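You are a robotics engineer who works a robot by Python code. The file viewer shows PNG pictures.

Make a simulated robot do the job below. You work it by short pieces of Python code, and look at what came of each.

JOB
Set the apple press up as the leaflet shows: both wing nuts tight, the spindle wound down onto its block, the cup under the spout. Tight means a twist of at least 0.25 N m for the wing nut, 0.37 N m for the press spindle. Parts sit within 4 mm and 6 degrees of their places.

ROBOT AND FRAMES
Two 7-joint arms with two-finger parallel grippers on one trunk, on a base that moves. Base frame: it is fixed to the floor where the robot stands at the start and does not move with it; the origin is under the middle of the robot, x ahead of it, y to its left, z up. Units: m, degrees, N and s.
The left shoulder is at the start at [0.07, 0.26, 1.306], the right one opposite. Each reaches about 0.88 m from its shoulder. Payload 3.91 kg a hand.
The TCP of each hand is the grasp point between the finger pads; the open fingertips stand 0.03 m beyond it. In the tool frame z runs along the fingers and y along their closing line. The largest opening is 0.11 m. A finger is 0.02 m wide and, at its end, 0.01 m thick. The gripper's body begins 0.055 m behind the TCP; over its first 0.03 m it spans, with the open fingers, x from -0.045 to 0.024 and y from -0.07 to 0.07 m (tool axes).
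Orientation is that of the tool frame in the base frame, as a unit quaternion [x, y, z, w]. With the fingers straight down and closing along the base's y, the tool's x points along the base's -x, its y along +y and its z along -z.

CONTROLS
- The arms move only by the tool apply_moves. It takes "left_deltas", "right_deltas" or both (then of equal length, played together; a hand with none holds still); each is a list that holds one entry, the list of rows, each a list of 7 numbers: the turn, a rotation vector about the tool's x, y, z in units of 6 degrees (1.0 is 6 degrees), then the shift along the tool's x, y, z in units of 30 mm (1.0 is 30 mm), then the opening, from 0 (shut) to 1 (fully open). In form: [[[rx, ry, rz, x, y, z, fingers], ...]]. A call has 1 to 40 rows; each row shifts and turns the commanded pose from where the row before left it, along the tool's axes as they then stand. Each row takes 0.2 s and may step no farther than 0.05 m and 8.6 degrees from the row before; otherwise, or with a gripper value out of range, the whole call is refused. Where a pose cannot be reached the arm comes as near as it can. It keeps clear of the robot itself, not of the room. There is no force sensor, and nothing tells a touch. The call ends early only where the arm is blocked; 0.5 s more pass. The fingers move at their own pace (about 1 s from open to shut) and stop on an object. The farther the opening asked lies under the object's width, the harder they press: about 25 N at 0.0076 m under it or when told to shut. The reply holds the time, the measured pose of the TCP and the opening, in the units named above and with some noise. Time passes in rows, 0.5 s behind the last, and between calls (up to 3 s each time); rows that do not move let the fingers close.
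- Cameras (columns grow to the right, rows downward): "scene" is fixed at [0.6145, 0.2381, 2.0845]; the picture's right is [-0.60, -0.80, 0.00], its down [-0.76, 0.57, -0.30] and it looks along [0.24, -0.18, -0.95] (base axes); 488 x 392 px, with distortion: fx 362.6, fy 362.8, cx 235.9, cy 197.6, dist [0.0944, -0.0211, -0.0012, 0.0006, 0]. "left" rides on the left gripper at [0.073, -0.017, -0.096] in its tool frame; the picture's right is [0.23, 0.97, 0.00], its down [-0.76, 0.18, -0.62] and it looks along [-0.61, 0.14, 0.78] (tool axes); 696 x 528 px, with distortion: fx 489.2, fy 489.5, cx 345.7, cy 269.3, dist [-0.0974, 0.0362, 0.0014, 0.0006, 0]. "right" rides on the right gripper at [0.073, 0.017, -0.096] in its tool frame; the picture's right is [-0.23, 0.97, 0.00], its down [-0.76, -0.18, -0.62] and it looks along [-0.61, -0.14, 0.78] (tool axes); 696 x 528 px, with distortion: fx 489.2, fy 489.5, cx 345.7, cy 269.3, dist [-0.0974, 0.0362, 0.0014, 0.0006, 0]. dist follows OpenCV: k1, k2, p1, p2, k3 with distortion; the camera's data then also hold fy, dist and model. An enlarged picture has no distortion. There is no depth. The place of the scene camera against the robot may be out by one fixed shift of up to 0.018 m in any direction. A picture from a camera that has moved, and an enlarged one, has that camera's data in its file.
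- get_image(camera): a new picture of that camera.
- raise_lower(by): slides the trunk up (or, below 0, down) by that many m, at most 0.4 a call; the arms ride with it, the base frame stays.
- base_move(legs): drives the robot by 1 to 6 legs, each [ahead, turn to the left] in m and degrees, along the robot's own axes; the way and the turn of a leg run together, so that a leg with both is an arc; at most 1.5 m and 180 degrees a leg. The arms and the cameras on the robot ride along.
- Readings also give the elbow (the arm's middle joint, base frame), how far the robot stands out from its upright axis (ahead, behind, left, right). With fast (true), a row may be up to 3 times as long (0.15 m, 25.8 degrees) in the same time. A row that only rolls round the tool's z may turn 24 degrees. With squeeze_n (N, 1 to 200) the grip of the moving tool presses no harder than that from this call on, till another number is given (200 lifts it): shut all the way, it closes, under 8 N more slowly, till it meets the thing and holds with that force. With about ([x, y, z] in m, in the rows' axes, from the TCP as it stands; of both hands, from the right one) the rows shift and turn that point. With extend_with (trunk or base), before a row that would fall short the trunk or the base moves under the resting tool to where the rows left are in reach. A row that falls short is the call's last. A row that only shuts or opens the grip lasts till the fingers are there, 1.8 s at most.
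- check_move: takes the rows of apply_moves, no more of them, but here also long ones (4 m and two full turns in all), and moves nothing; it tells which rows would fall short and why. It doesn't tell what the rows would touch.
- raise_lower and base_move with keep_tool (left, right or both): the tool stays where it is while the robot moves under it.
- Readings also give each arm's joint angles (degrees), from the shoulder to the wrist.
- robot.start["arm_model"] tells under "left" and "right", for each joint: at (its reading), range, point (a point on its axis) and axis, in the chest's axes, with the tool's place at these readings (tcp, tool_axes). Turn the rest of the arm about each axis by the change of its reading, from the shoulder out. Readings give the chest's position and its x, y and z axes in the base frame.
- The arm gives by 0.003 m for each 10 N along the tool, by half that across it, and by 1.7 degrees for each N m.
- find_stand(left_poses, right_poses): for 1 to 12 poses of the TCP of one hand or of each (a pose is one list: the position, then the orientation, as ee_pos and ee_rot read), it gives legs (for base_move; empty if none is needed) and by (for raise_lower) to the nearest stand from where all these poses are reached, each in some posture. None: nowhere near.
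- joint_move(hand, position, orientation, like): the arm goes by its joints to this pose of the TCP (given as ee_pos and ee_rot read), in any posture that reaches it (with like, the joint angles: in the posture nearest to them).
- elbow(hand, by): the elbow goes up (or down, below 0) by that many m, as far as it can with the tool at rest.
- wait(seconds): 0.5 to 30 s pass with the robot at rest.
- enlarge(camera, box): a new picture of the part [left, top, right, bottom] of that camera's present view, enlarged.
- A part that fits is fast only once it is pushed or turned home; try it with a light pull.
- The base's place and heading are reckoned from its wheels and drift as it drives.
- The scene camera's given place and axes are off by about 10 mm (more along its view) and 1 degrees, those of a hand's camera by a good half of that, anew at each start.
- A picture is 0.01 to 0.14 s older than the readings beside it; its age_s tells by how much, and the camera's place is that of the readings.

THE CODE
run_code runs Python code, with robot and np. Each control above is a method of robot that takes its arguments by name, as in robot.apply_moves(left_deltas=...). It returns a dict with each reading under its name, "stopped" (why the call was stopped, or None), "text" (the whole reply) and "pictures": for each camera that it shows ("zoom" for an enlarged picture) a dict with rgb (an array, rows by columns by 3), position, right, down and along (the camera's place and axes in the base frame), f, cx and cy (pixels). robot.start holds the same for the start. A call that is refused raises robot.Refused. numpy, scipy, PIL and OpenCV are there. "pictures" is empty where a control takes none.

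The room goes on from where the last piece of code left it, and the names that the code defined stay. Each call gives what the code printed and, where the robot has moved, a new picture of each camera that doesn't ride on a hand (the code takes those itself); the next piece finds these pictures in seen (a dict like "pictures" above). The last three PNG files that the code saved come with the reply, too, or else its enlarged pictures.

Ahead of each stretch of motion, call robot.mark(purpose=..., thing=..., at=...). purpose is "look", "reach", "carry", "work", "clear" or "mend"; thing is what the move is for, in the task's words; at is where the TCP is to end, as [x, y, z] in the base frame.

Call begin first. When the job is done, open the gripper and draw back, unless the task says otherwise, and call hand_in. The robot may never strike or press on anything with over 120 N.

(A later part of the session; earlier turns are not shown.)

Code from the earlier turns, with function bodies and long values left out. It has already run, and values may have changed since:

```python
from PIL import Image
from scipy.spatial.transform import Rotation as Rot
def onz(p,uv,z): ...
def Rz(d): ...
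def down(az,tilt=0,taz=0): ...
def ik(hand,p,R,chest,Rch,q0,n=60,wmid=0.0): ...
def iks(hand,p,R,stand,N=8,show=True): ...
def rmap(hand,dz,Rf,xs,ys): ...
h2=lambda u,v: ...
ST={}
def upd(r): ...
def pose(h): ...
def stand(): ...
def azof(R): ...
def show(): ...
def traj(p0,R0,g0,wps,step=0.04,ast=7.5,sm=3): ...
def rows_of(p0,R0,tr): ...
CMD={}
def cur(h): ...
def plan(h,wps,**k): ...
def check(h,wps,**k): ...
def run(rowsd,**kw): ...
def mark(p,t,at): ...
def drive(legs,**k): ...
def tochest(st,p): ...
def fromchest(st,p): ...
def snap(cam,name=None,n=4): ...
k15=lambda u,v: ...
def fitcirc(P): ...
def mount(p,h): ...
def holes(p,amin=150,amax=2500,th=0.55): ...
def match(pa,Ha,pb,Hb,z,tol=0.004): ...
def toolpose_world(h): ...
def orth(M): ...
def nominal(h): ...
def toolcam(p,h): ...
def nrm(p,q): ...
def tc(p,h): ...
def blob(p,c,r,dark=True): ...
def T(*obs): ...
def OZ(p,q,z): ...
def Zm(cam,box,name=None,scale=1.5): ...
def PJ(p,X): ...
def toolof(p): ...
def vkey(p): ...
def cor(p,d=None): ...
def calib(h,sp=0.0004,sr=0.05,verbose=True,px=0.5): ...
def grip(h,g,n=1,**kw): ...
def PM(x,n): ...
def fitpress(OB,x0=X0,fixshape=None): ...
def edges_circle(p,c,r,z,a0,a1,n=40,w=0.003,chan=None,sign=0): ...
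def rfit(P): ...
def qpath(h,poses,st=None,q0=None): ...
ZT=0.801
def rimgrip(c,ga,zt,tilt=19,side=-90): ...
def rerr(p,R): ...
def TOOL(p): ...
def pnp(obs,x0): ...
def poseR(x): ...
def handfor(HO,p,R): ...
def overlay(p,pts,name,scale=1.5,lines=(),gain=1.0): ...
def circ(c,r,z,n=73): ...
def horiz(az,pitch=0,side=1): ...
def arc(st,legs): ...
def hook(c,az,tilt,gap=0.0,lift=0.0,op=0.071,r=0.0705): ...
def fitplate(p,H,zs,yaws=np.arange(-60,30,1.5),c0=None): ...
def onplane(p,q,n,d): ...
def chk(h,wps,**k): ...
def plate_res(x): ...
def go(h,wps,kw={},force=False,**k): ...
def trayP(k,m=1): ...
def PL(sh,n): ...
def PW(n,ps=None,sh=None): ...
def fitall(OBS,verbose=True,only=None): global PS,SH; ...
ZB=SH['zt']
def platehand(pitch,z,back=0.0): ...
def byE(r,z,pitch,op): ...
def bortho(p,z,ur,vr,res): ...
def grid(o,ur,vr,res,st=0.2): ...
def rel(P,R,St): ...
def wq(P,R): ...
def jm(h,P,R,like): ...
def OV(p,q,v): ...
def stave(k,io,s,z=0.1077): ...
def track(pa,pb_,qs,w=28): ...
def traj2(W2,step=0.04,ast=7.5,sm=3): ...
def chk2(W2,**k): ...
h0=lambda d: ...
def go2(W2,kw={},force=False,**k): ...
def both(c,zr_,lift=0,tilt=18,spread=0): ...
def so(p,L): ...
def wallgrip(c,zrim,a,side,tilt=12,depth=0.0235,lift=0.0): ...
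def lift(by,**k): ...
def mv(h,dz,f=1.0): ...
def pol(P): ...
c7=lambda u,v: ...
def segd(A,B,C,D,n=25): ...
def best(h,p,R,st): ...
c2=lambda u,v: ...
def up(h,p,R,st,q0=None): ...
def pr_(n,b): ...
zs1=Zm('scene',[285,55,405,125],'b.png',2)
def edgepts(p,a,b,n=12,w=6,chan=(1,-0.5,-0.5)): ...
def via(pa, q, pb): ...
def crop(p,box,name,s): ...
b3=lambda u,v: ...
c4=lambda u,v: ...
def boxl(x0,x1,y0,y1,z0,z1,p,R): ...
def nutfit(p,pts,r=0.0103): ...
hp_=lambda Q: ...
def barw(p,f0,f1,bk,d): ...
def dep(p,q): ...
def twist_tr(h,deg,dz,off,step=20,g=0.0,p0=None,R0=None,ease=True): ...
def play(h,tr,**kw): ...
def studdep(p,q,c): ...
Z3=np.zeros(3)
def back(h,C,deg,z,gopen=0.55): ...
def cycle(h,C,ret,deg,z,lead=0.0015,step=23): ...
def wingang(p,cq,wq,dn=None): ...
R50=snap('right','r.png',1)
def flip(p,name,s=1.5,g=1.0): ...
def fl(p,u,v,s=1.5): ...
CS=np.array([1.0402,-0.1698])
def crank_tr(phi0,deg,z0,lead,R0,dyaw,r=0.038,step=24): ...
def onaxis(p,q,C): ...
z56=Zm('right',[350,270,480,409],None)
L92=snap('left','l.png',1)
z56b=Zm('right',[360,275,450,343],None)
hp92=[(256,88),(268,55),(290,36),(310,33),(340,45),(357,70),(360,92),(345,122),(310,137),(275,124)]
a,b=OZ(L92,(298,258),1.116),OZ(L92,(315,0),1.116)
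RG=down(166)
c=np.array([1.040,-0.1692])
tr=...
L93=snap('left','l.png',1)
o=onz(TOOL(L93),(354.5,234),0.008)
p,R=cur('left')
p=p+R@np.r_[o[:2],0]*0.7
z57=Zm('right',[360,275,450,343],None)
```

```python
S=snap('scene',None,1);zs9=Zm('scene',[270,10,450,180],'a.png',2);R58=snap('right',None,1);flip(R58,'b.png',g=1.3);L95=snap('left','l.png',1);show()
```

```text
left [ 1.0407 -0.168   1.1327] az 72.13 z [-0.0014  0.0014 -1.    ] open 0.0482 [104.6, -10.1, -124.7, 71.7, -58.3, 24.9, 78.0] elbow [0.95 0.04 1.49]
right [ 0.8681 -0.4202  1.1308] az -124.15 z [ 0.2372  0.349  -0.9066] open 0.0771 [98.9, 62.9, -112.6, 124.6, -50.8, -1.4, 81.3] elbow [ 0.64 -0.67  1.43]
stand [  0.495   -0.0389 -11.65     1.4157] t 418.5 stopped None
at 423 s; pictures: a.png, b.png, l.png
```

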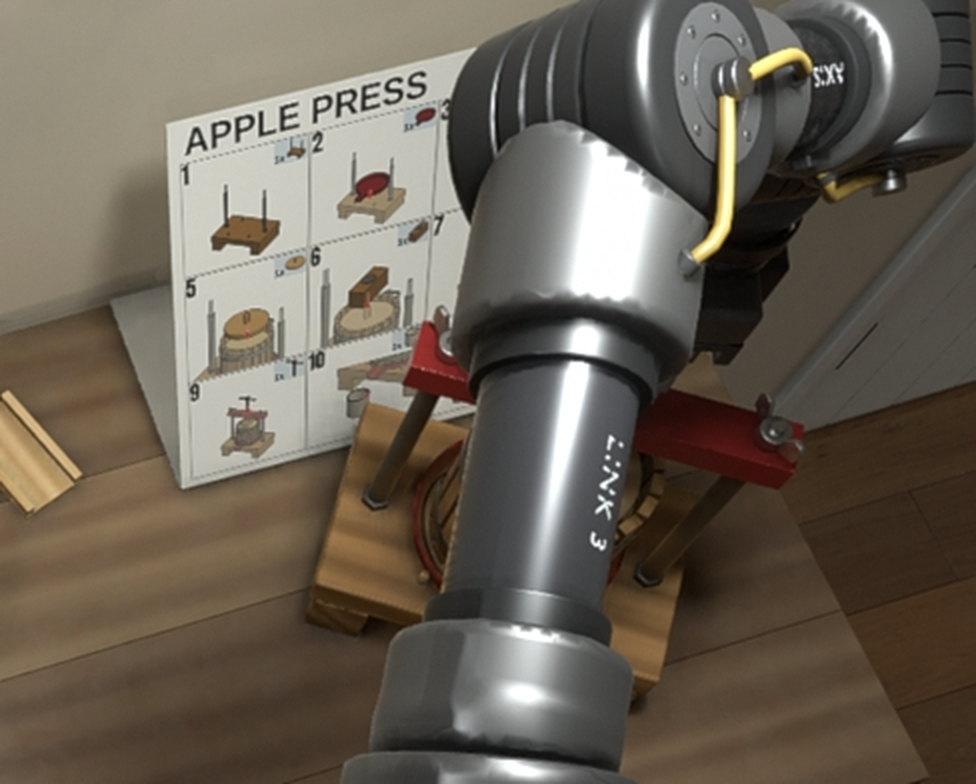

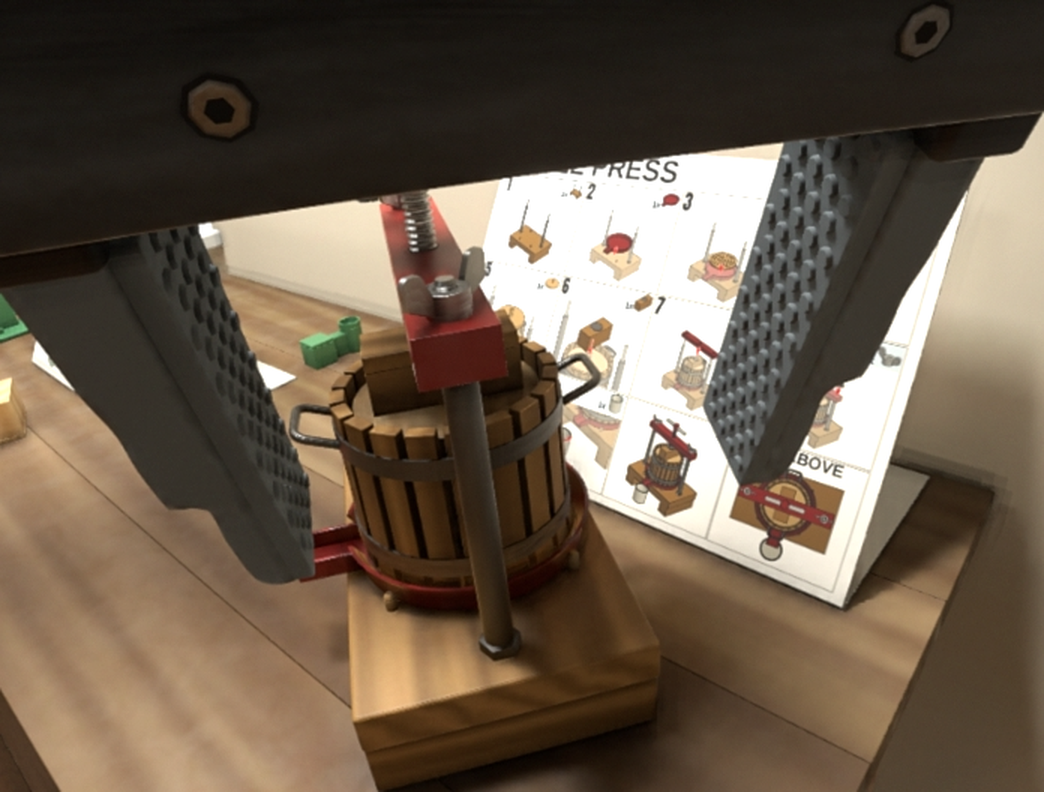

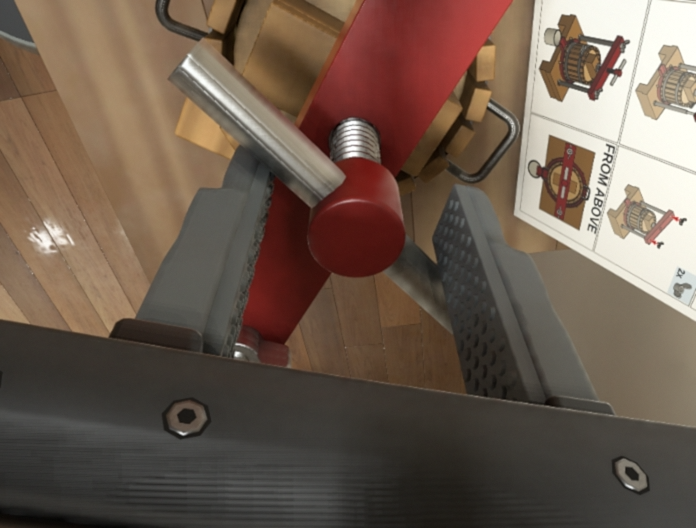

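```python
z95=Zm('left',[250,90,450,300],'a.png',1.5)
# bar edges in the left picture
for a,b in [((361,0),(299,131)),((513,0),(394,180))]:
    A,B=OZ(L95,a,1.07),OZ(L95,b,1.07);print('bar yaw',np.degrees(np.arctan2(*(A-B)[1::-1])))
A,B=OZ(L95,(188,62),1.115),OZ(L95,(440,305),1.115);print('handle',np.degrees(np.arctan2(*(A-B)[1::-1])))
A,B=OZ(L93,(305,0),1.115),OZ(L93,(386,355),1.115);print('handle before',np.degrees(np.arctan2(*(A-B)[1::-1])))
print('hole',OZ(L95,(353,138),1.07))
f=lambda u,v:fl(R58,u,v)
c=[OZ(R58,f(*q),ZB) for q in [(356,722),(660,643)]];print(c,np.degrees(np.arctan2(*(c[1]-c[0])[1::-1])),'centre',(c[0]+c[1])/2+0.1329*Rz(90)@((c[1]-c[0])/np.linalg.norm(c[1]-c[0])))
print('stud R',OZ(R58,f(446,280),1.0865))
print('leaflet BR corner now',OZ(R58,f(843,606),ZT),'before',OZ(R50,(137,117),ZT))
print('leaflet BL now',OZ(zs9,c2(182,488),ZT),'before',OZ(zs1,c2(71,650),ZT),'foot',OZ(zs9,c2(109,300),ZT))
```

```text
bar yaw 58.55101734338117
bar yaw 57.133152390691286
handle 126.65190703491233
handle before -169.40778064259985
hole [ 1.0403 -0.1656  1.07  ]
[array([ 0.8959, -0.2373,  0.8694]), array([ 1.0364, -0.3264,  0.8694])] -32.3884924904513 centre [ 1.0373 -0.1696  0.8694]
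stud R [ 0.9759 -0.2652  1.0865]
leaflet BR corner now [ 1.1917 -0.371   0.801 ] before [ 1.183  -0.3716  0.801 ]
leaflet BL now [1.107  0.0085 0.801 ] before [1.0852 0.0117 0.801 ] foot [1.2988 0.0077 0.801 ]
at 425 s; pictures: a.png
```

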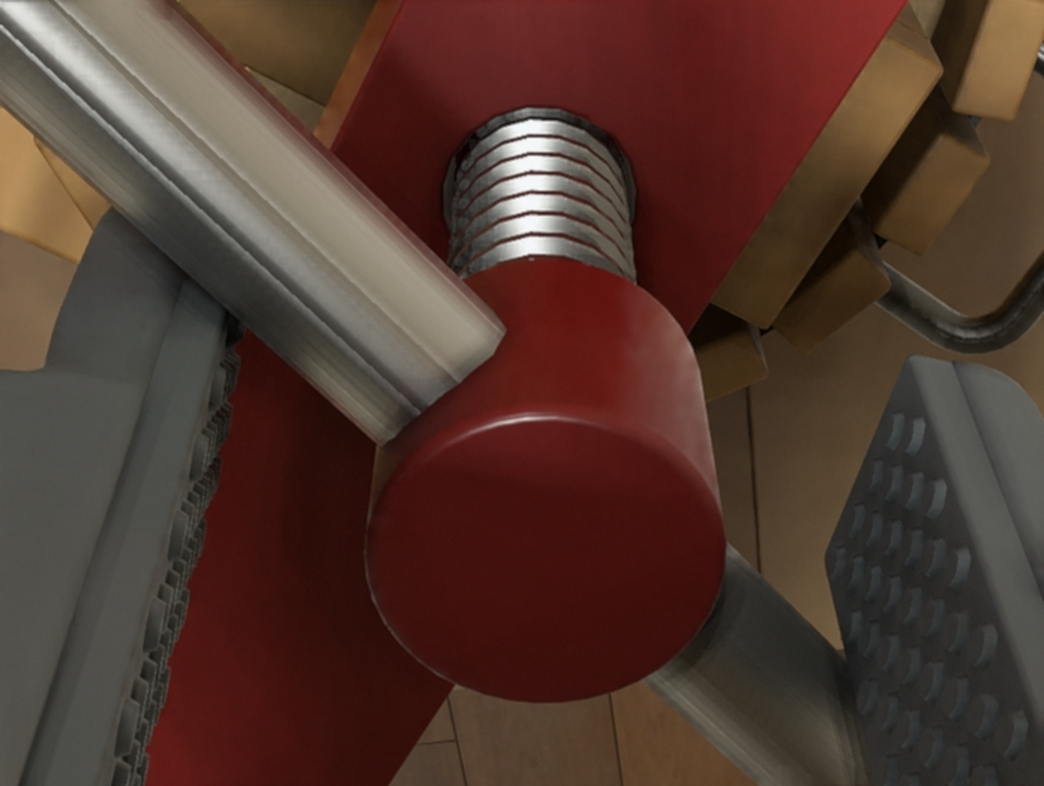

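```python
PCN=np.array([1.039,-0.168])
def pushpose(h,th,gap=0.0,z=1.082,C=PCN):
    b=np.array([np.cos(np.radians(th)),np.sin(np.radians(th))]);t=np.array([-b[1],b[0]]);s=1 if h=='left' else -1
    az=th if h=='left' else th-180
    return np.r_[C+s*(0.098*b-(0.031+gap)*t),z],down(az,6,az+180)
mark('mend','press spindle',pushpose('left',57.7,0.008)[0])
p,R=cur('left');R1=Rz(7)@R;R2=Rz(22)@R
play('left',[(p,Rz(3.5)@R,0.42),(p,R1,0.52),(p,R1,0.55),(p,R2,0.55)])
L96=snap('left','l.png',1)
pl,Rl=pushpose('left',57.7,0.008);pr,Rr=pushpose('right',57.7,0.008);p,R=cur('left')
W2={'left':[((p[0],p[1],1.172),R,0.5),((pl[0]+0.003,pl[1]+0.005,1.165),Rl,0.0),((pl[0],pl[1],1.125),Rl,0.0),(pl,Rl,0.0,0.02)],
    'right':[((0.88,-0.39,1.135),down(-124,20,56),0.55),((0.925,-0.27,1.145),Rr,0.0),((pr[0],pr[1],1.125),Rr,0.0),(pr,Rr,0.0,0.02)]}
print(chk2(W2));qpath('left',[w[:2] for w in W2['left']]+[pushpose('left',95)]);qpath('right',[w[:2] for w in W2['right']]+[pushpose('right',95)])
```

```text
err mm [1.  2.8 1.3] deg [-0.32 -0.05 -0.14] open 0.0607 z 1.1326 az 87.9 q7 91.8
(11, 'every row is in reach')
[ 1.039 -0.17   1.172] e 0.0000 [ 105.   -8. -116.   71.  -68.   23.   90.] elb [0.95 0.05 1.5 ] j5 [ 1.01 -0.17  1.43]
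[ 1.127 -0.101  1.165] e 0.0000 [ 102.   -0. -120.   58.  -65.   31.   42.] elb [0.98 0.1  1.48] j5 [ 1.1  -0.09  1.42]
[ 1.124 -0.106  1.125] e 0.0000 [  97.   -1. -117.   55.  -67.   26.   39.] elb [0.98 0.09 1.45] j5 [ 1.11 -0.09  1.39]
[ 1.124 -0.106  1.082] e 0.0000 [  91.   -2. -115.   50.  -67.   22.   35.] elb [0.98 0.09 1.41] j5 [ 1.11 -0.09  1.35]
[ 1.061 -0.068  1.082] e 0.0000 [  91.   12. -107.   84.  -68.    3.   88.] elb [0.99 0.18 1.41] j5 [ 1.06 -0.04  1.35]
[ 0.88  -0.39   1.135] e 0.0000 [  94.   56. -103.  125.  -61.   -4.   90.] elb [ 0.68 -0.65  1.43] j5 [ 0.83 -0.47  1.39]
[ 0.925 -0.27   1.145] e 0.0000 [ 102.   24. -109.  116.  -67.    1.  111.] elb [ 0.83 -0.5   1.48] j5 [ 0.91 -0.29  1.41]
[ 0.954 -0.23   1.125] e 0.0000 [  99.   17. -110.  107.  -65.    1.  110.] elb [ 0.86 -0.46  1.46] j5 [ 0.94 -0.25  1.39]
[ 0.954 -0.23   1.082] e 0.0000 [  93.   16. -110.  104.  -65.   -3.  107.] elb [ 0.86 -0.46  1.43] j5 [ 0.94 -0.25  1.35]
[ 1.017 -0.268  1.082] e 0.0000 [  94.   15. -112.   85.  -64.    9.   54.] elb [ 0.86 -0.45  1.43] j5 [ 1.01 -0.29  1.35]
at 426 s; pictures: scene, l.png
```

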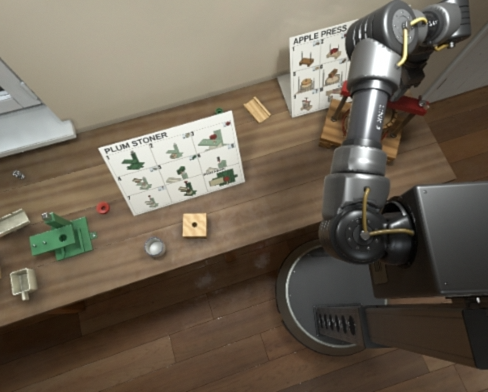

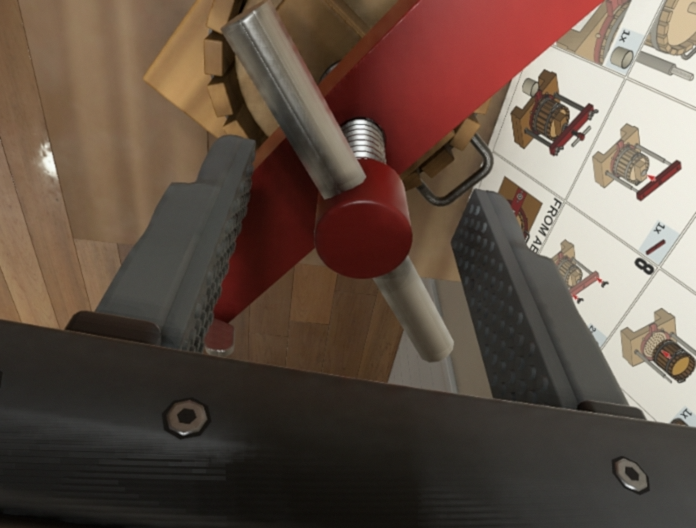

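```python
for a,b in [((420,0),(333,90)),((600,0),(404,180))]:
    A,B=OZ(L96,a,1.07),OZ(L96,b,1.07);print('bar yaw',np.degrees(np.arctan2(*(A-B)[1::-1])))
print('hub',OZ(L96,(363,240),1.125),'hole',OZ(L96,(361,139),1.07))
W2['left'][0]=((p[0],p[1],1.174),R,0.5,0.014)
go2(W2);show()
L97=snap('left','l.png',1);R59=snap('right','r.png',1)
```

```text
bar yaw 57.19277464060523
bar yaw 59.37929631693989
hub [ 1.0416 -0.1679  1.125 ] hole [ 1.0415 -0.1653  1.07  ]
left err mm [1.7 0.9 0.4] deg [-0.01  0.23 -0.3 ] open 0.0001
right err mm [0.6 1.7 1.1] deg [ 0.11  0.   -0.18] open 0.0001
left [ 1.126  -0.1051  1.0824] az 57.42 z [-0.0602 -0.0881 -0.9943] open 0.0001 [96.7, -2.9, -130.4, 57.4, -52.4, 30.9, 47.2] elbow [0.98 0.08 1.44]
right [ 0.9543 -0.2283  1.0831] az -122.49 z [ 0.0561  0.0901 -0.9944] open 0.0001 [95.7, 15.4, -113.6, 104.7, -61.5, -2.1, 108.8] elbow [ 0.86 -0.45  1.44]
stand [  0.495   -0.0389 -11.65     1.4134] t 429.5 stopped None
at 430 s; pictures: scene, l.png, r.png
```

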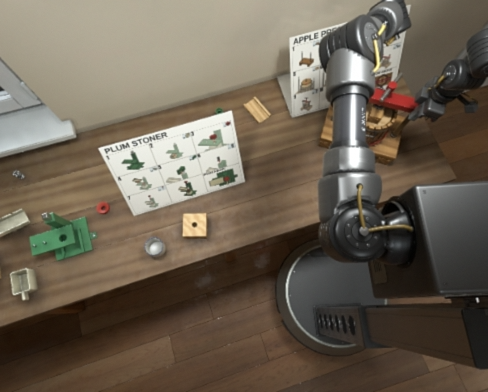

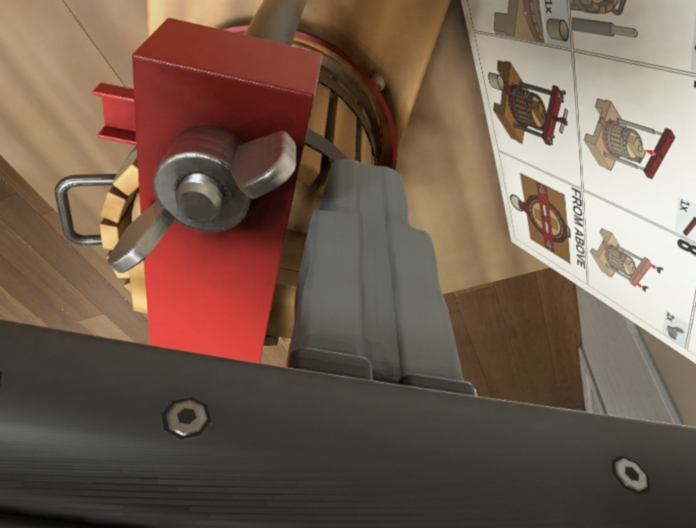

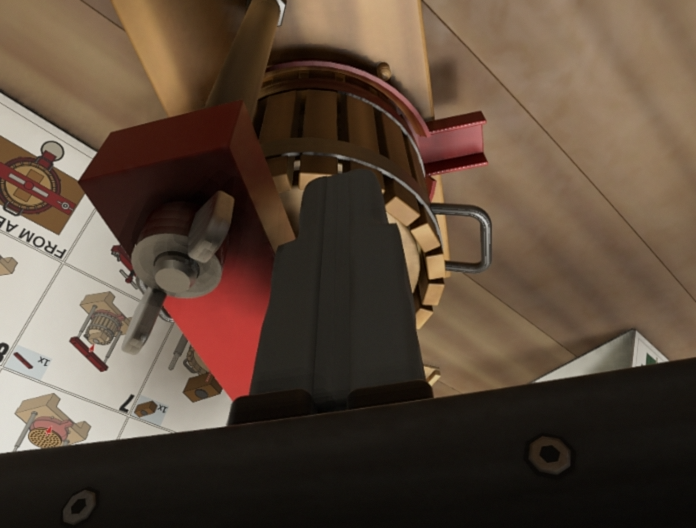

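```python
sl=OZ(L97,(196,204),1.0865);sr=OZ(R59,(173,280),1.0865);d=sl-sr;print(sl,sr,(sl+sr)/2,np.degrees(np.arctan2(d[1],d[0])),np.linalg.norm(d))
tl_=np.array([-d[1],d[0],0])/np.linalg.norm(d)
for p_,s_,q,sg in [(L97,sl,[(322,53),(262,358)],1),(R59,sr,[(231,146),(276,255)],-1)]:
    P=toolof(p_)[0];print('tcp from stud across %.4f along %.4f'%((P-s_)@tl_,(P-s_)@d/np.linalg.norm(d)),'edge gap',[((OZ(p_,x,1.07)-P)@tl_*sg).round(4) for x in q])
```

```text
[ 1.0982 -0.0755  1.0865] [ 0.9786 -0.2574  1.0865] [ 1.0384 -0.1664  1.0865] 56.676825365784225 0.21764710471495563
tcp from stud across -0.0382 along -0.0098 edge gap [np.float64(0.0191), np.float64(0.018)]
tcp from stud across 0.0371 along 0.0108 edge gap [np.float64(0.0182), np.float64(0.0185)]
at 430 s; pictures: none, as the robot has not moved
```

```python
def swing(deg,step=2.5,C=np.array([1.039,-0.1675,0])):
    n=int(np.ceil(abs(deg)/step));w=np.r_[0.5,np.ones(n-1),0.5] if n>2 else np.ones(n);f=np.cumsum(w)/w.sum();rows={};end={}
    for h in('left','right'):
        p,R=cur(h);tr=[(C+Rz(deg*x)@(p-C),Rz(deg*x)@R,0.0) for x in f];rows[h]=rows_of(p,R,tr);end[h]=tr[-1][:2]
    r=run(rows)
    for h in end:
        p,R=pose(h);print(h,'err mm',((p-end[h][0])*1e3).round(1),np.degrees(Rot.from_matrix(R@end[h][1].T).as_rotvec()).round(2),ST[h+'_opening'])
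        if not r['stopped']: CMD[h]=end[h]
    if r['stopped']: print(r['text'][:400])
mark('mend','press',pushpose('left',93)[0]);swing(30)
L98=snap('left','l.png',1);R60=snap('right','r.png',1)
```

```text
left err mm [ 6.  -1.7  2.2] [-0.65 -1.3   0.11] 0.0001
right err mm [-6.2  2.6  1.2] [0.19 1.06 0.19] 0.0001
at 432 s; pictures: scene, l.png, r.png
```

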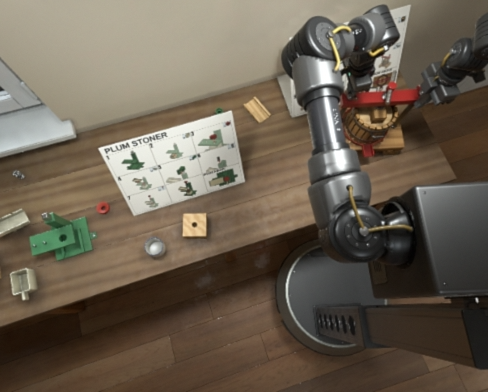

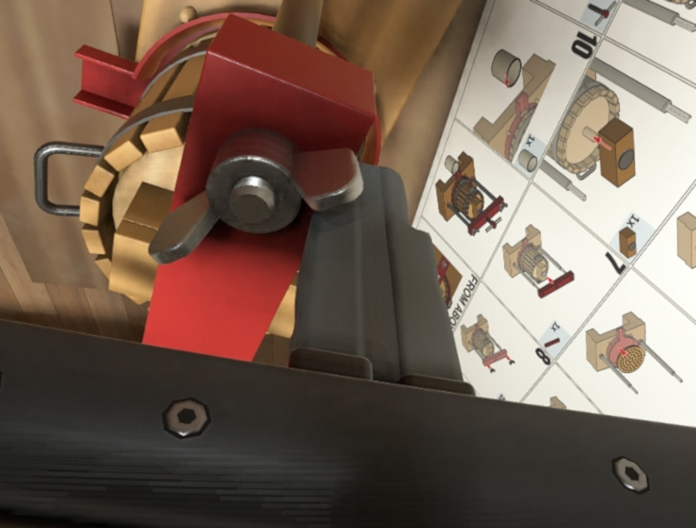

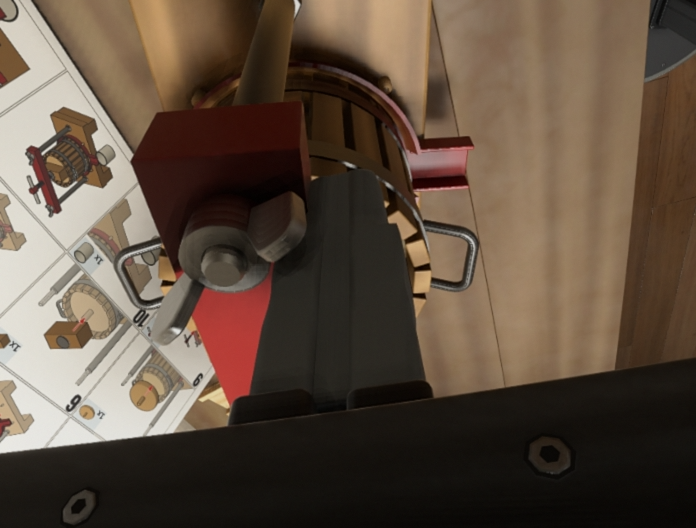

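```python
sl=OZ(L98,(251,206),1.0865);sr=OZ(R60,(220,270),1.0865);d=sl-sr;yaw=np.degrees(np.arctan2(d[1],d[0]));print(sl,sr,(sl+sr)/2,yaw,np.linalg.norm(d))
def ang(p,a,b,z): A,B=OZ(p,a,z),OZ(p,b,z);return np.degrees(np.arctan2(*(A-B)[1::-1]))
print('L wings rel before',ang(L97,(292,160),(110,262),1.09)-ang(L97,(135,60),(149,343),1.07),'now',ang(L98,(361,185),(151,254),1.09)-ang(L98,(209,55),(142,343),1.07))
print('R wings rel before',ang(R59,(226,198),(129,350),1.09)-ang(R59,(79,181),(220,400),1.07),'now',ang(R60,(297,200),(162,340),1.09)-ang(R60,(131,162),(230,403),1.07))
print('bar',ang(L98,(209,55),(142,343),1.07),ang(R60,(230,403),(131,162),1.07))
```

```text
[ 1.0618 -0.0606  1.0865] [ 1.0147 -0.2753  1.0865] [ 1.0382 -0.168   1.0865] 77.63652392622218 0.21976384899048265
L wings rel before -44.30078922140415 now -44.52009310606198
R wings rel before -44.89031100995214 now -44.64100957756288
bar 76.99282645743402 77.79480190896079
at 432 s; pictures: none, as the robot has not moved
```

```python
swing(15.7)
L99=snap('left','l.png',1);R61=snap('right','r.png',1)
```

```text
left err mm [7.6 2.2 2.5] [-0.01 -1.16  0.02] 0.0001
right err mm [-7.3 -0.1  1.5] [0.   0.89 0.17] 0.0001
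at 434 s; pictures: scene, l.png, r.png
```

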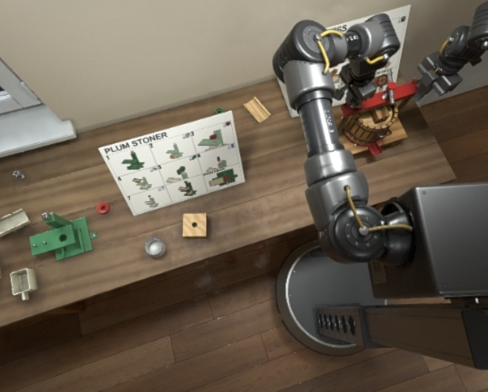

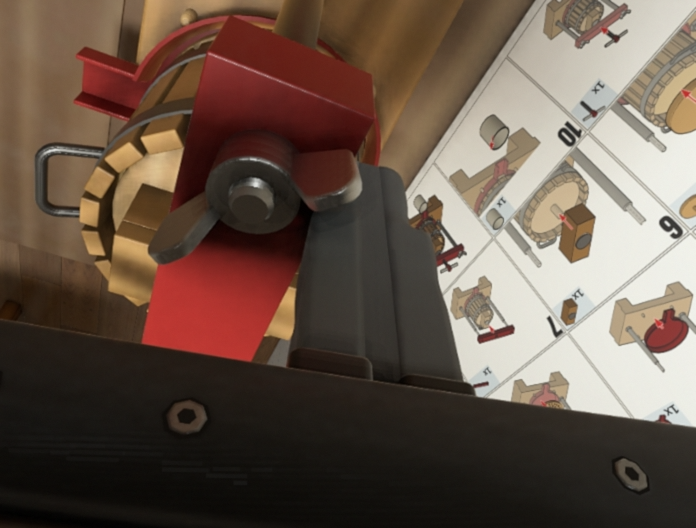

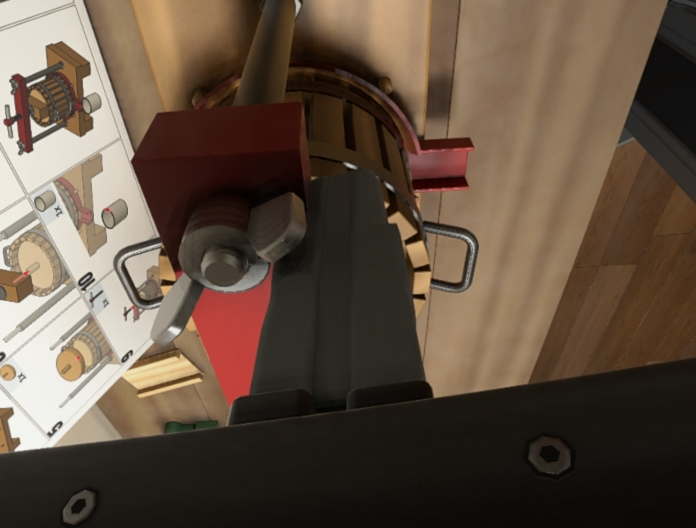

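```python
sl=OZ(L99,(250,206),1.0865);sr=OZ(R61,(220,270),1.0865);d=sl-sr;print((sl+sr)/2,np.degrees(np.arctan2(d[1],d[0])))
C3=np.array([1.039,-0.1675,0]);rot=lambda h,a:(C3+Rz(a)@(cur(h)[0]-C3),Rz(a)@cur(h)[1])
pl,Rl=rot('left',-8.5);pr,Rr=rot('right',-8.5);PRW=np.array([0.88,-0.40,1.05]);RRW=down(-124,35,56)
W2={'left':[(pl,Rl,0.0,0.005),(pl+[0,0,0.002],Rl,0.0,0.002),(pl+[0.002,0,0.065],Rl,0.0,0.025),((1.03,0.02,1.15),down(100),0.5)],
    'right':[(pr,Rr,0.0),(pr+[-0.001,0,0.002],Rr,0.0),(pr+[-0.035,-0.012,0.025],Rr,0.1),(PRW,RRW,0.8)]}
print(chk2(W2));qpath('right',[w[:2] for w in W2['right']])
mark('clear','press',PRW);go2(W2);show()
R62=snap('right',None,1);flip(R62,'a.png',g=1.2)
```

```text
[ 1.0389 -0.1676  1.0865] 93.11672252499822
(16, 'every row is in reach')
[ 1.009 -0.269  1.082] e 0.0000 [  94.   16. -113.   87.  -64.    9.   55.] elb [ 0.86 -0.46  1.43] j5 [ 1.   -0.29  1.35]
[ 1.008 -0.269  1.084] e 0.0000 [  94.   16. -111.   87.  -65.    8.   55.] elb [ 0.86 -0.46  1.43] j5 [ 1.   -0.29  1.35]
[ 0.974 -0.281  1.107] e 0.0000 [  97.   21. -111.   99.  -66.    7.   61.] elb [ 0.84 -0.49  1.45] j5 [ 0.97 -0.3   1.37]
[ 0.88 -0.4   1.05] e 0.0000 [ 69.  64. -95. 117. -39.  -5.  65.] elb [ 0.62 -0.66  1.34] j5 [ 0.8  -0.53  1.27]
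left err mm [1.7 1.8 0.6] deg [-0.04  0.16  0.13] open 0.0553
right err mm [-1.   0.9  1.8] deg [-0.14 -0.1   0.06] open 0.0873
left [1.0317 0.0218 1.1506] az 100.13 z [-0.0027 -0.0007 -1.    ] open 0.0553 [103.5, 22.2, -111.8, 103.4, -70.9, 8.5, 101.9] elbow [0.99 0.24 1.49]
right [ 0.879  -0.3991  1.0518] az -123.83 z [ 0.3217  0.4739 -0.8197] open 0.0873 [85.2, 62.1, -117.7, 117.6, -28.4, -4.7, 67.8] elbow [ 0.64 -0.66  1.38]
stand [  0.495   -0.0389 -11.65     1.4144] t 438.3 stopped None
at 438 s; pictures: scene, a.png
```

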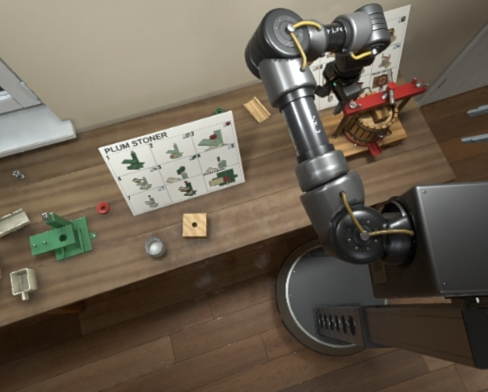

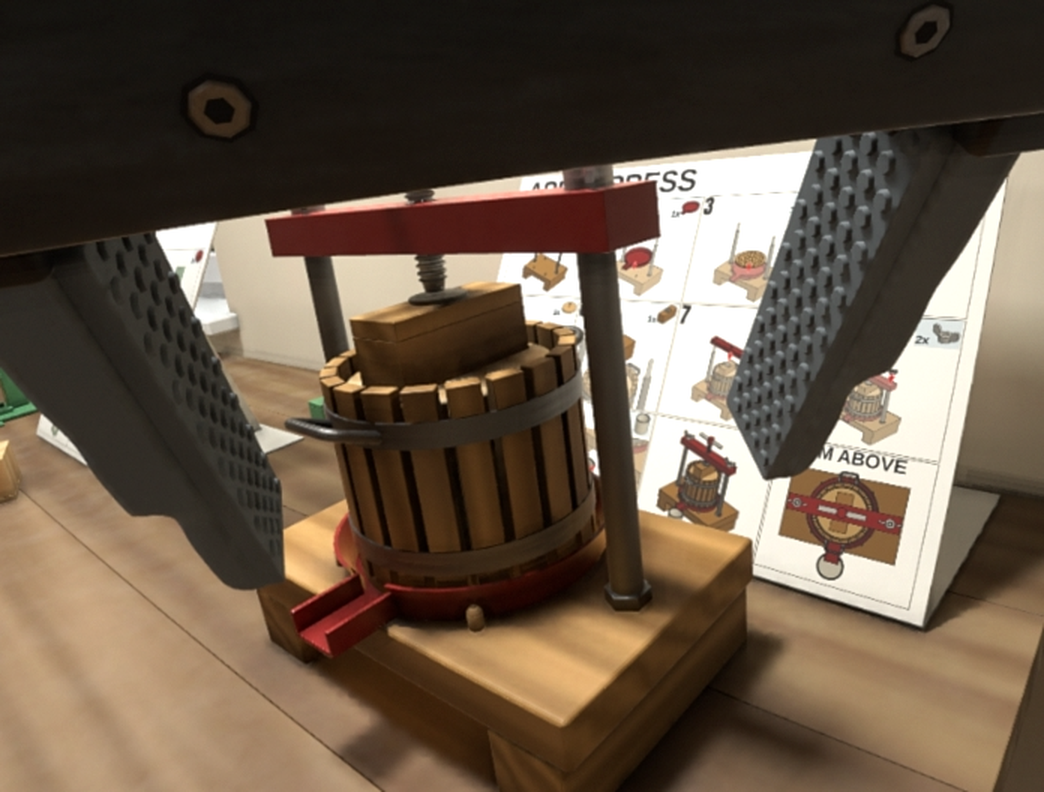

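```python
z62t=Zm('right',[350,300,466,388],None);flip(z62t,'a.png',g=1.3);z62b=Zm('right',[270,70,530,267],None);flip(z62b,'b.png',g=1.5);L100=snap('left','l.png',1)
```

```text
at 438 s; pictures: a.png, b.png, l.png
```

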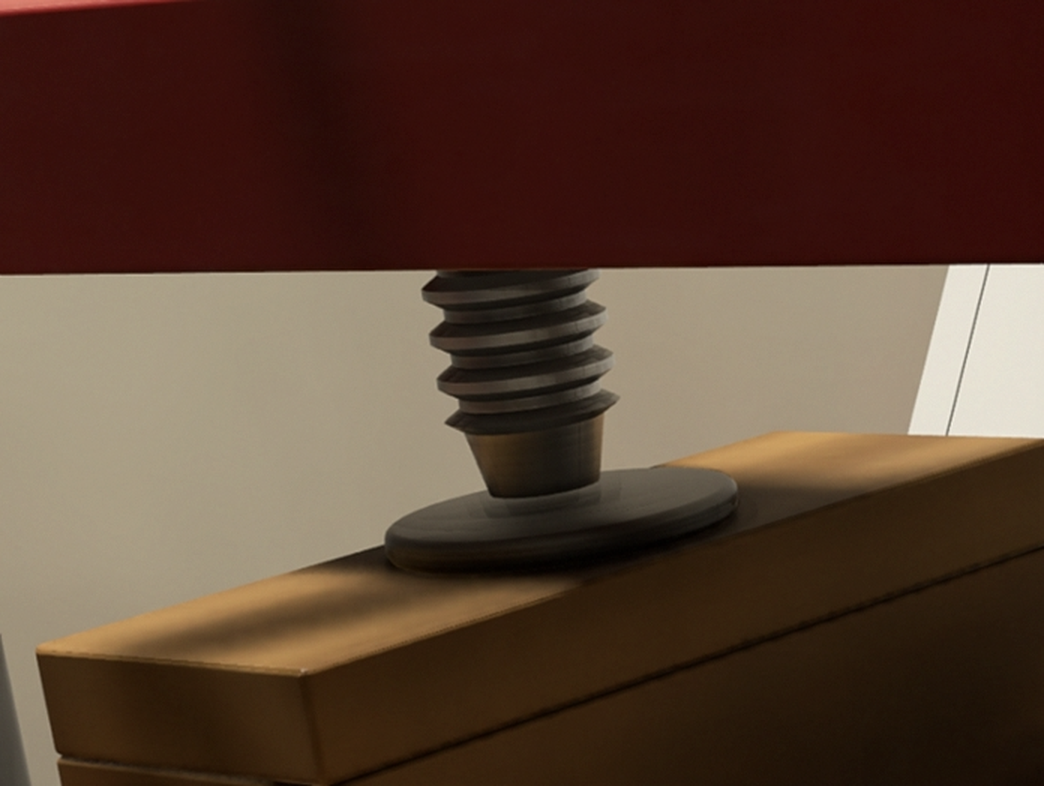

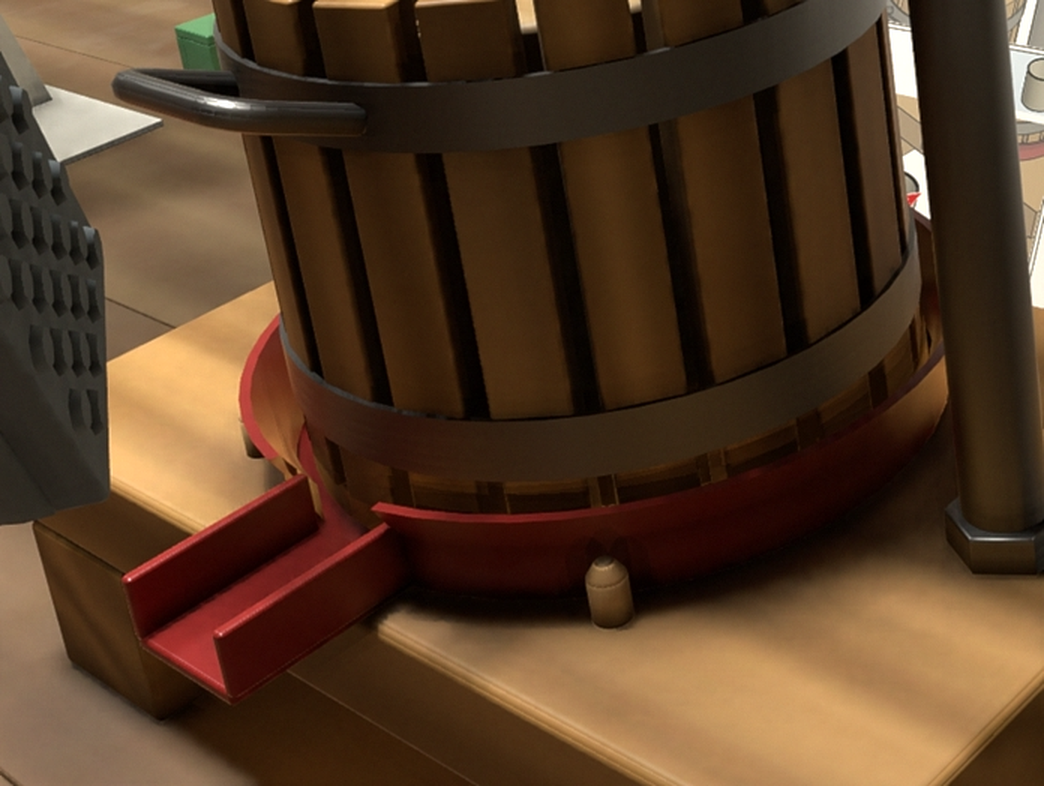

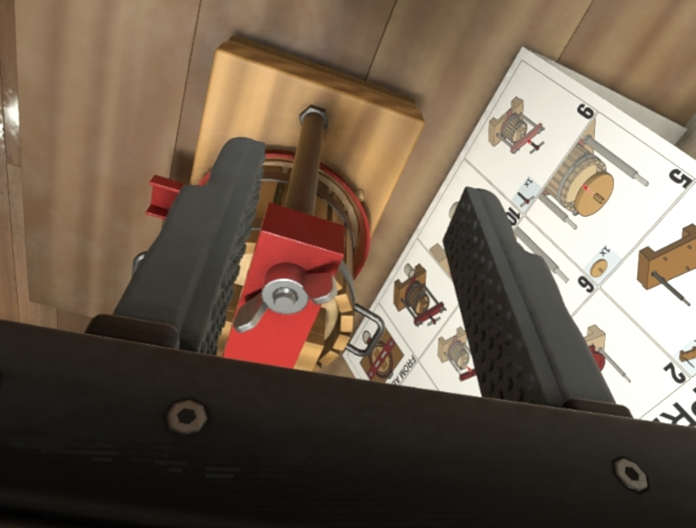

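```python
zf=Zm('right',[190,165,280,250],None);flip(zf,'a.png',g=1.0)
zf2=Zm('left',[380,255,470,335],'b.png',1.5)
o=onaxis(z62t,fl(z62t,545,488),CS);pl_=onaxis(z62t,fl(z62t,561,513),CS);print(o,pl_,onaxis(z62t,fl(z62t,520,268),CS))
zs10=Zm('scene',[335,62,440,146],'c.png',2)
```

```text
(np.float64(1.0229046285930983), np.float64(0.003710779206698994)) (np.float64(1.020482672828534), np.float64(0.002670255302583032)) (np.float64(1.0423390129995245), np.float64(0.002741779388355474))
at 438 s; pictures: a.png, b.png, c.png
```

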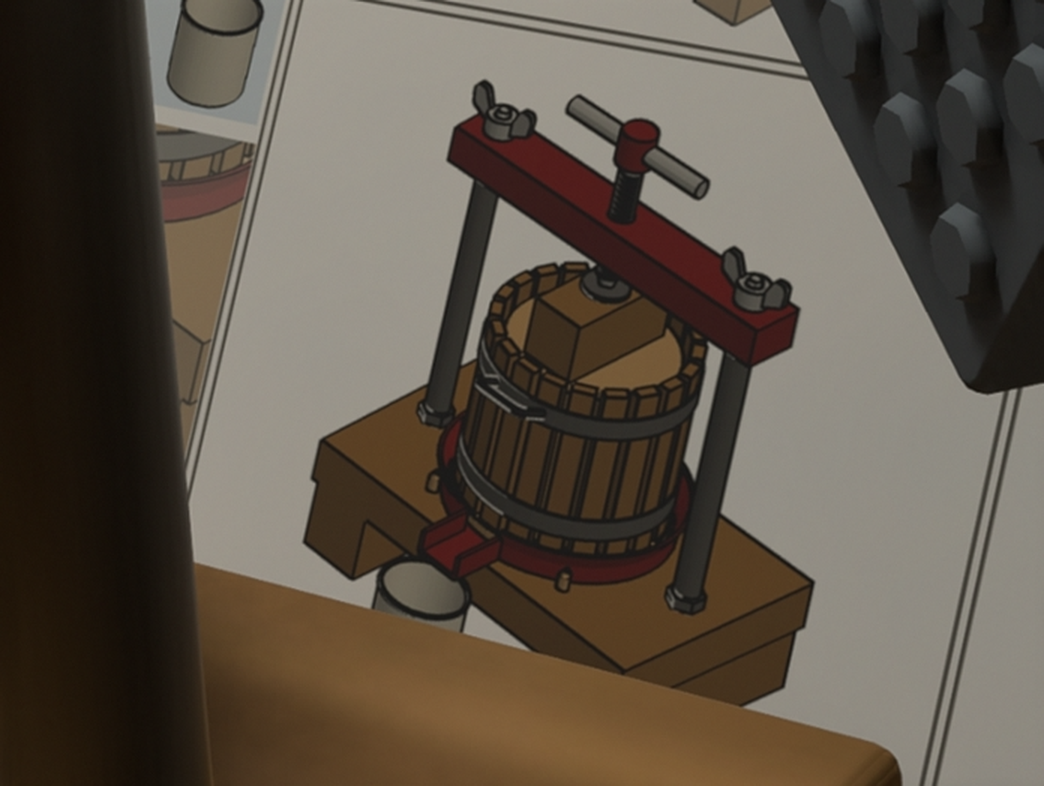

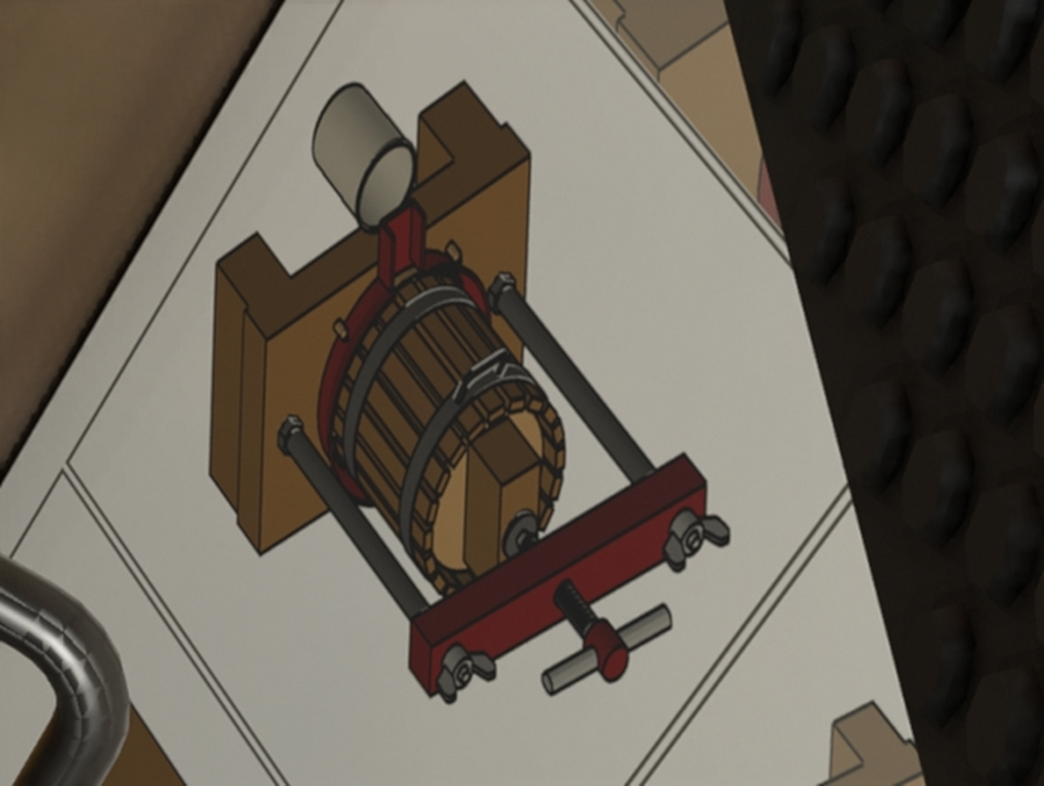

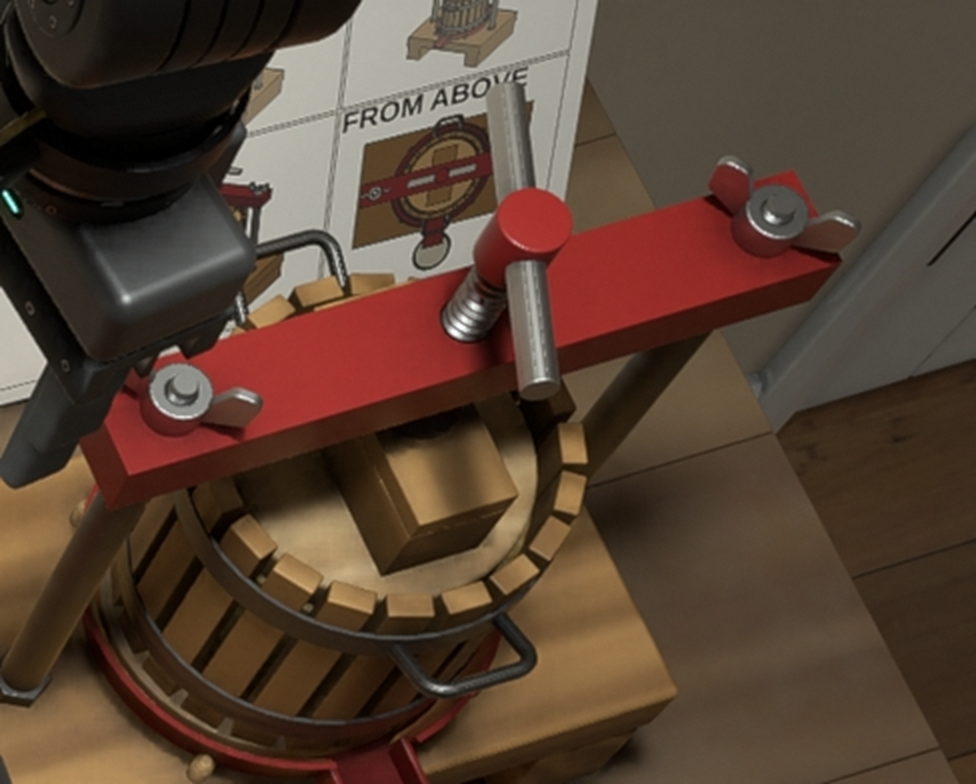

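```python
im=Image.fromarray(np.clip(zf['rgb'][::-1,::-1]*1.5,0,255).astype('uint8'));print(im.size)
im.crop((280,40,560,260)).resize((1120,880),Image.BICUBIC).save('a.png');im.crop((190,250,560,480)).resize((1110,690),Image.BICUBIC).save('b.png')
im2=Image.fromarray(np.clip(zf2['rgb']*1.5,0,255).astype('uint8'));im2.crop((255,260,505,480)).resize((1000,880),Image.BICUBIC).save('c.png')
```

```text
(696, 524)
at 438 s; pictures: a.png, b.png, c.png
```

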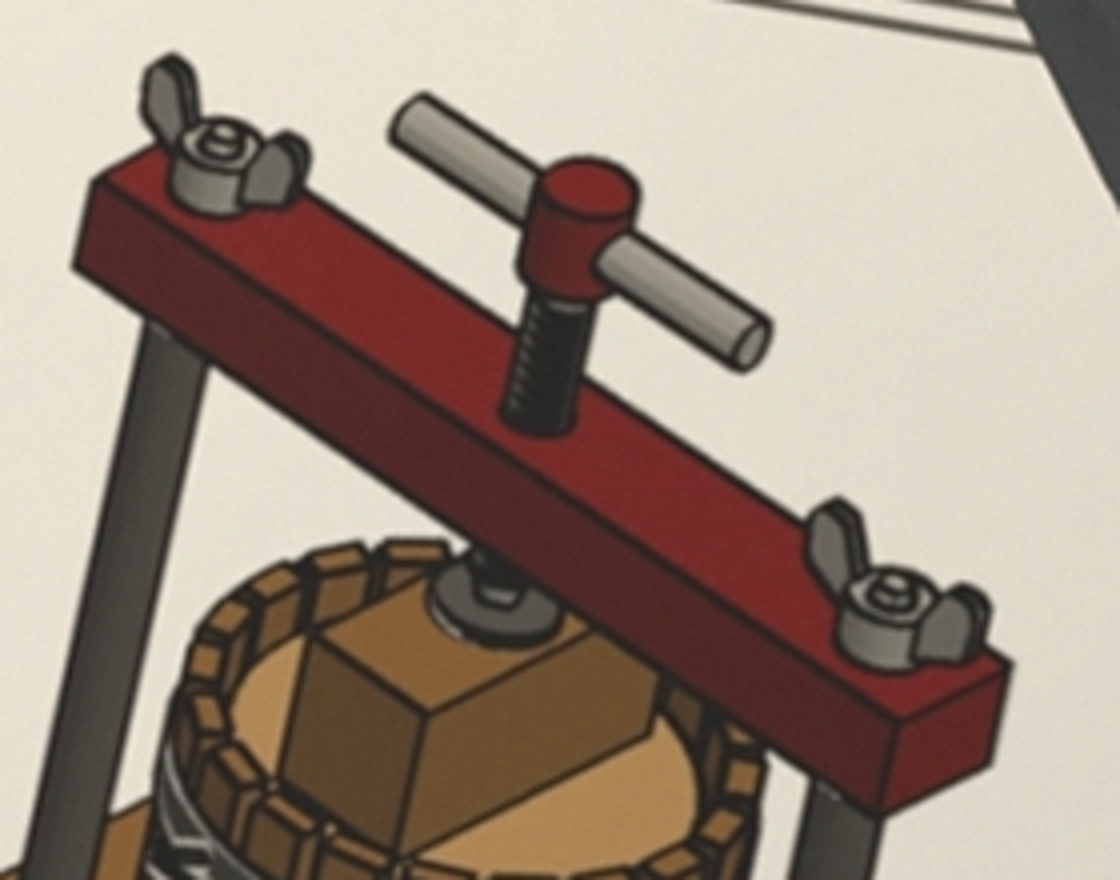

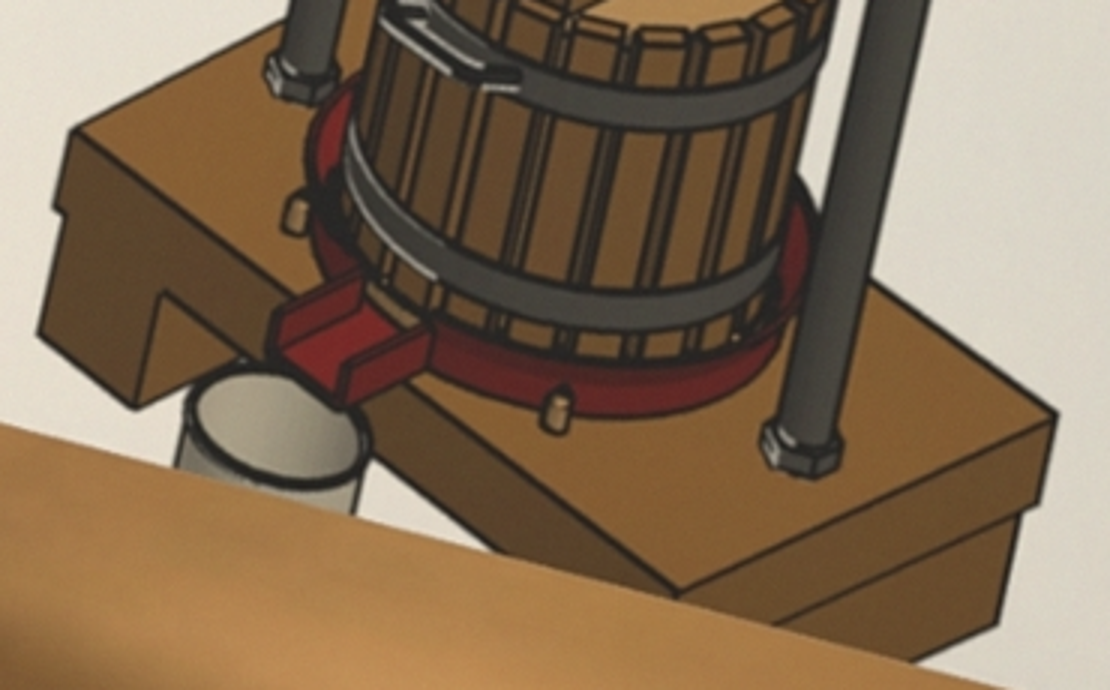

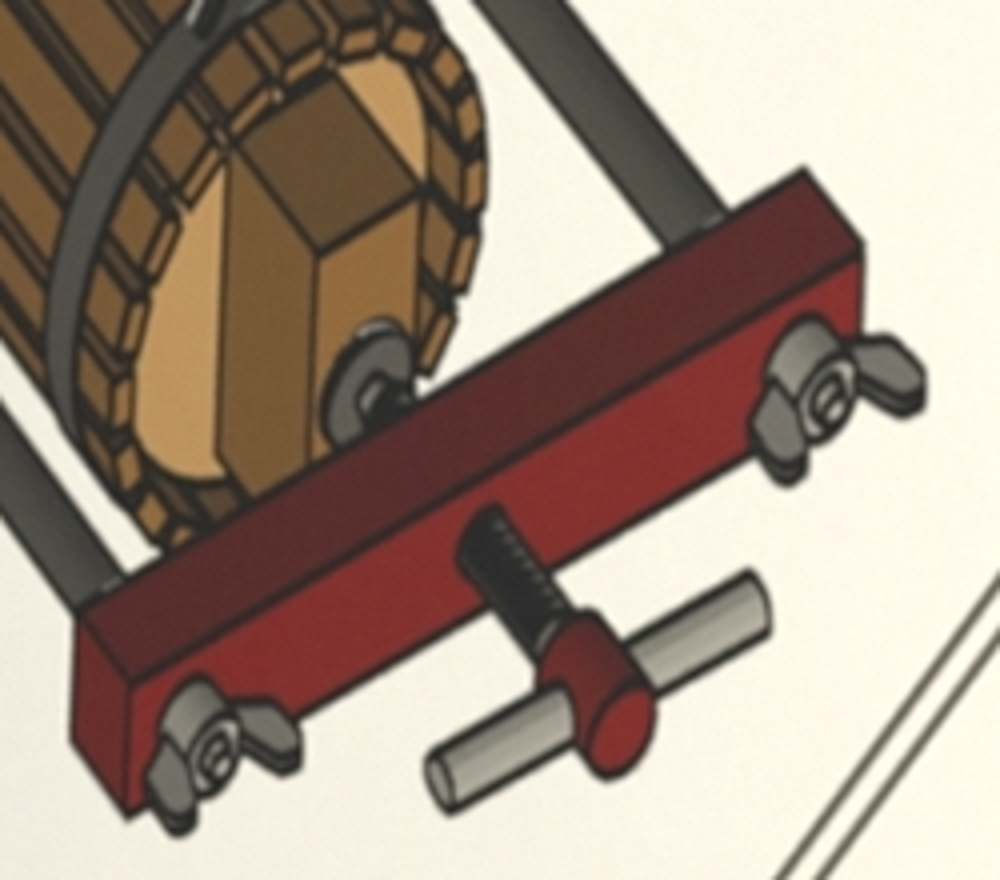

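```python
show()
ps=snap('scene','s0.png',1); pl=snap('left','l0.png',1); pr=snap('right','r0.png',1)
```

```text
left [1.0317 0.0218 1.1506] az 100.13 z [-0.0027 -0.0007 -1.    ] open 0.0553 [103.5, 22.2, -111.8, 103.4, -70.9, 8.5, 101.9] elbow [0.99 0.24 1.49]
right [ 0.879  -0.3991  1.0518] az -123.83 z [ 0.3217  0.4739 -0.8197] open 0.0873 [85.2, 62.1, -117.7, 117.6, -28.4, -4.7, 67.8] elbow [ 0.64 -0.66  1.38]
stand [  0.495   -0.0389 -11.65     1.4144] t 438.3 stopped None
at 438 s; pictures: s0.png, l0.png, r0.png
```

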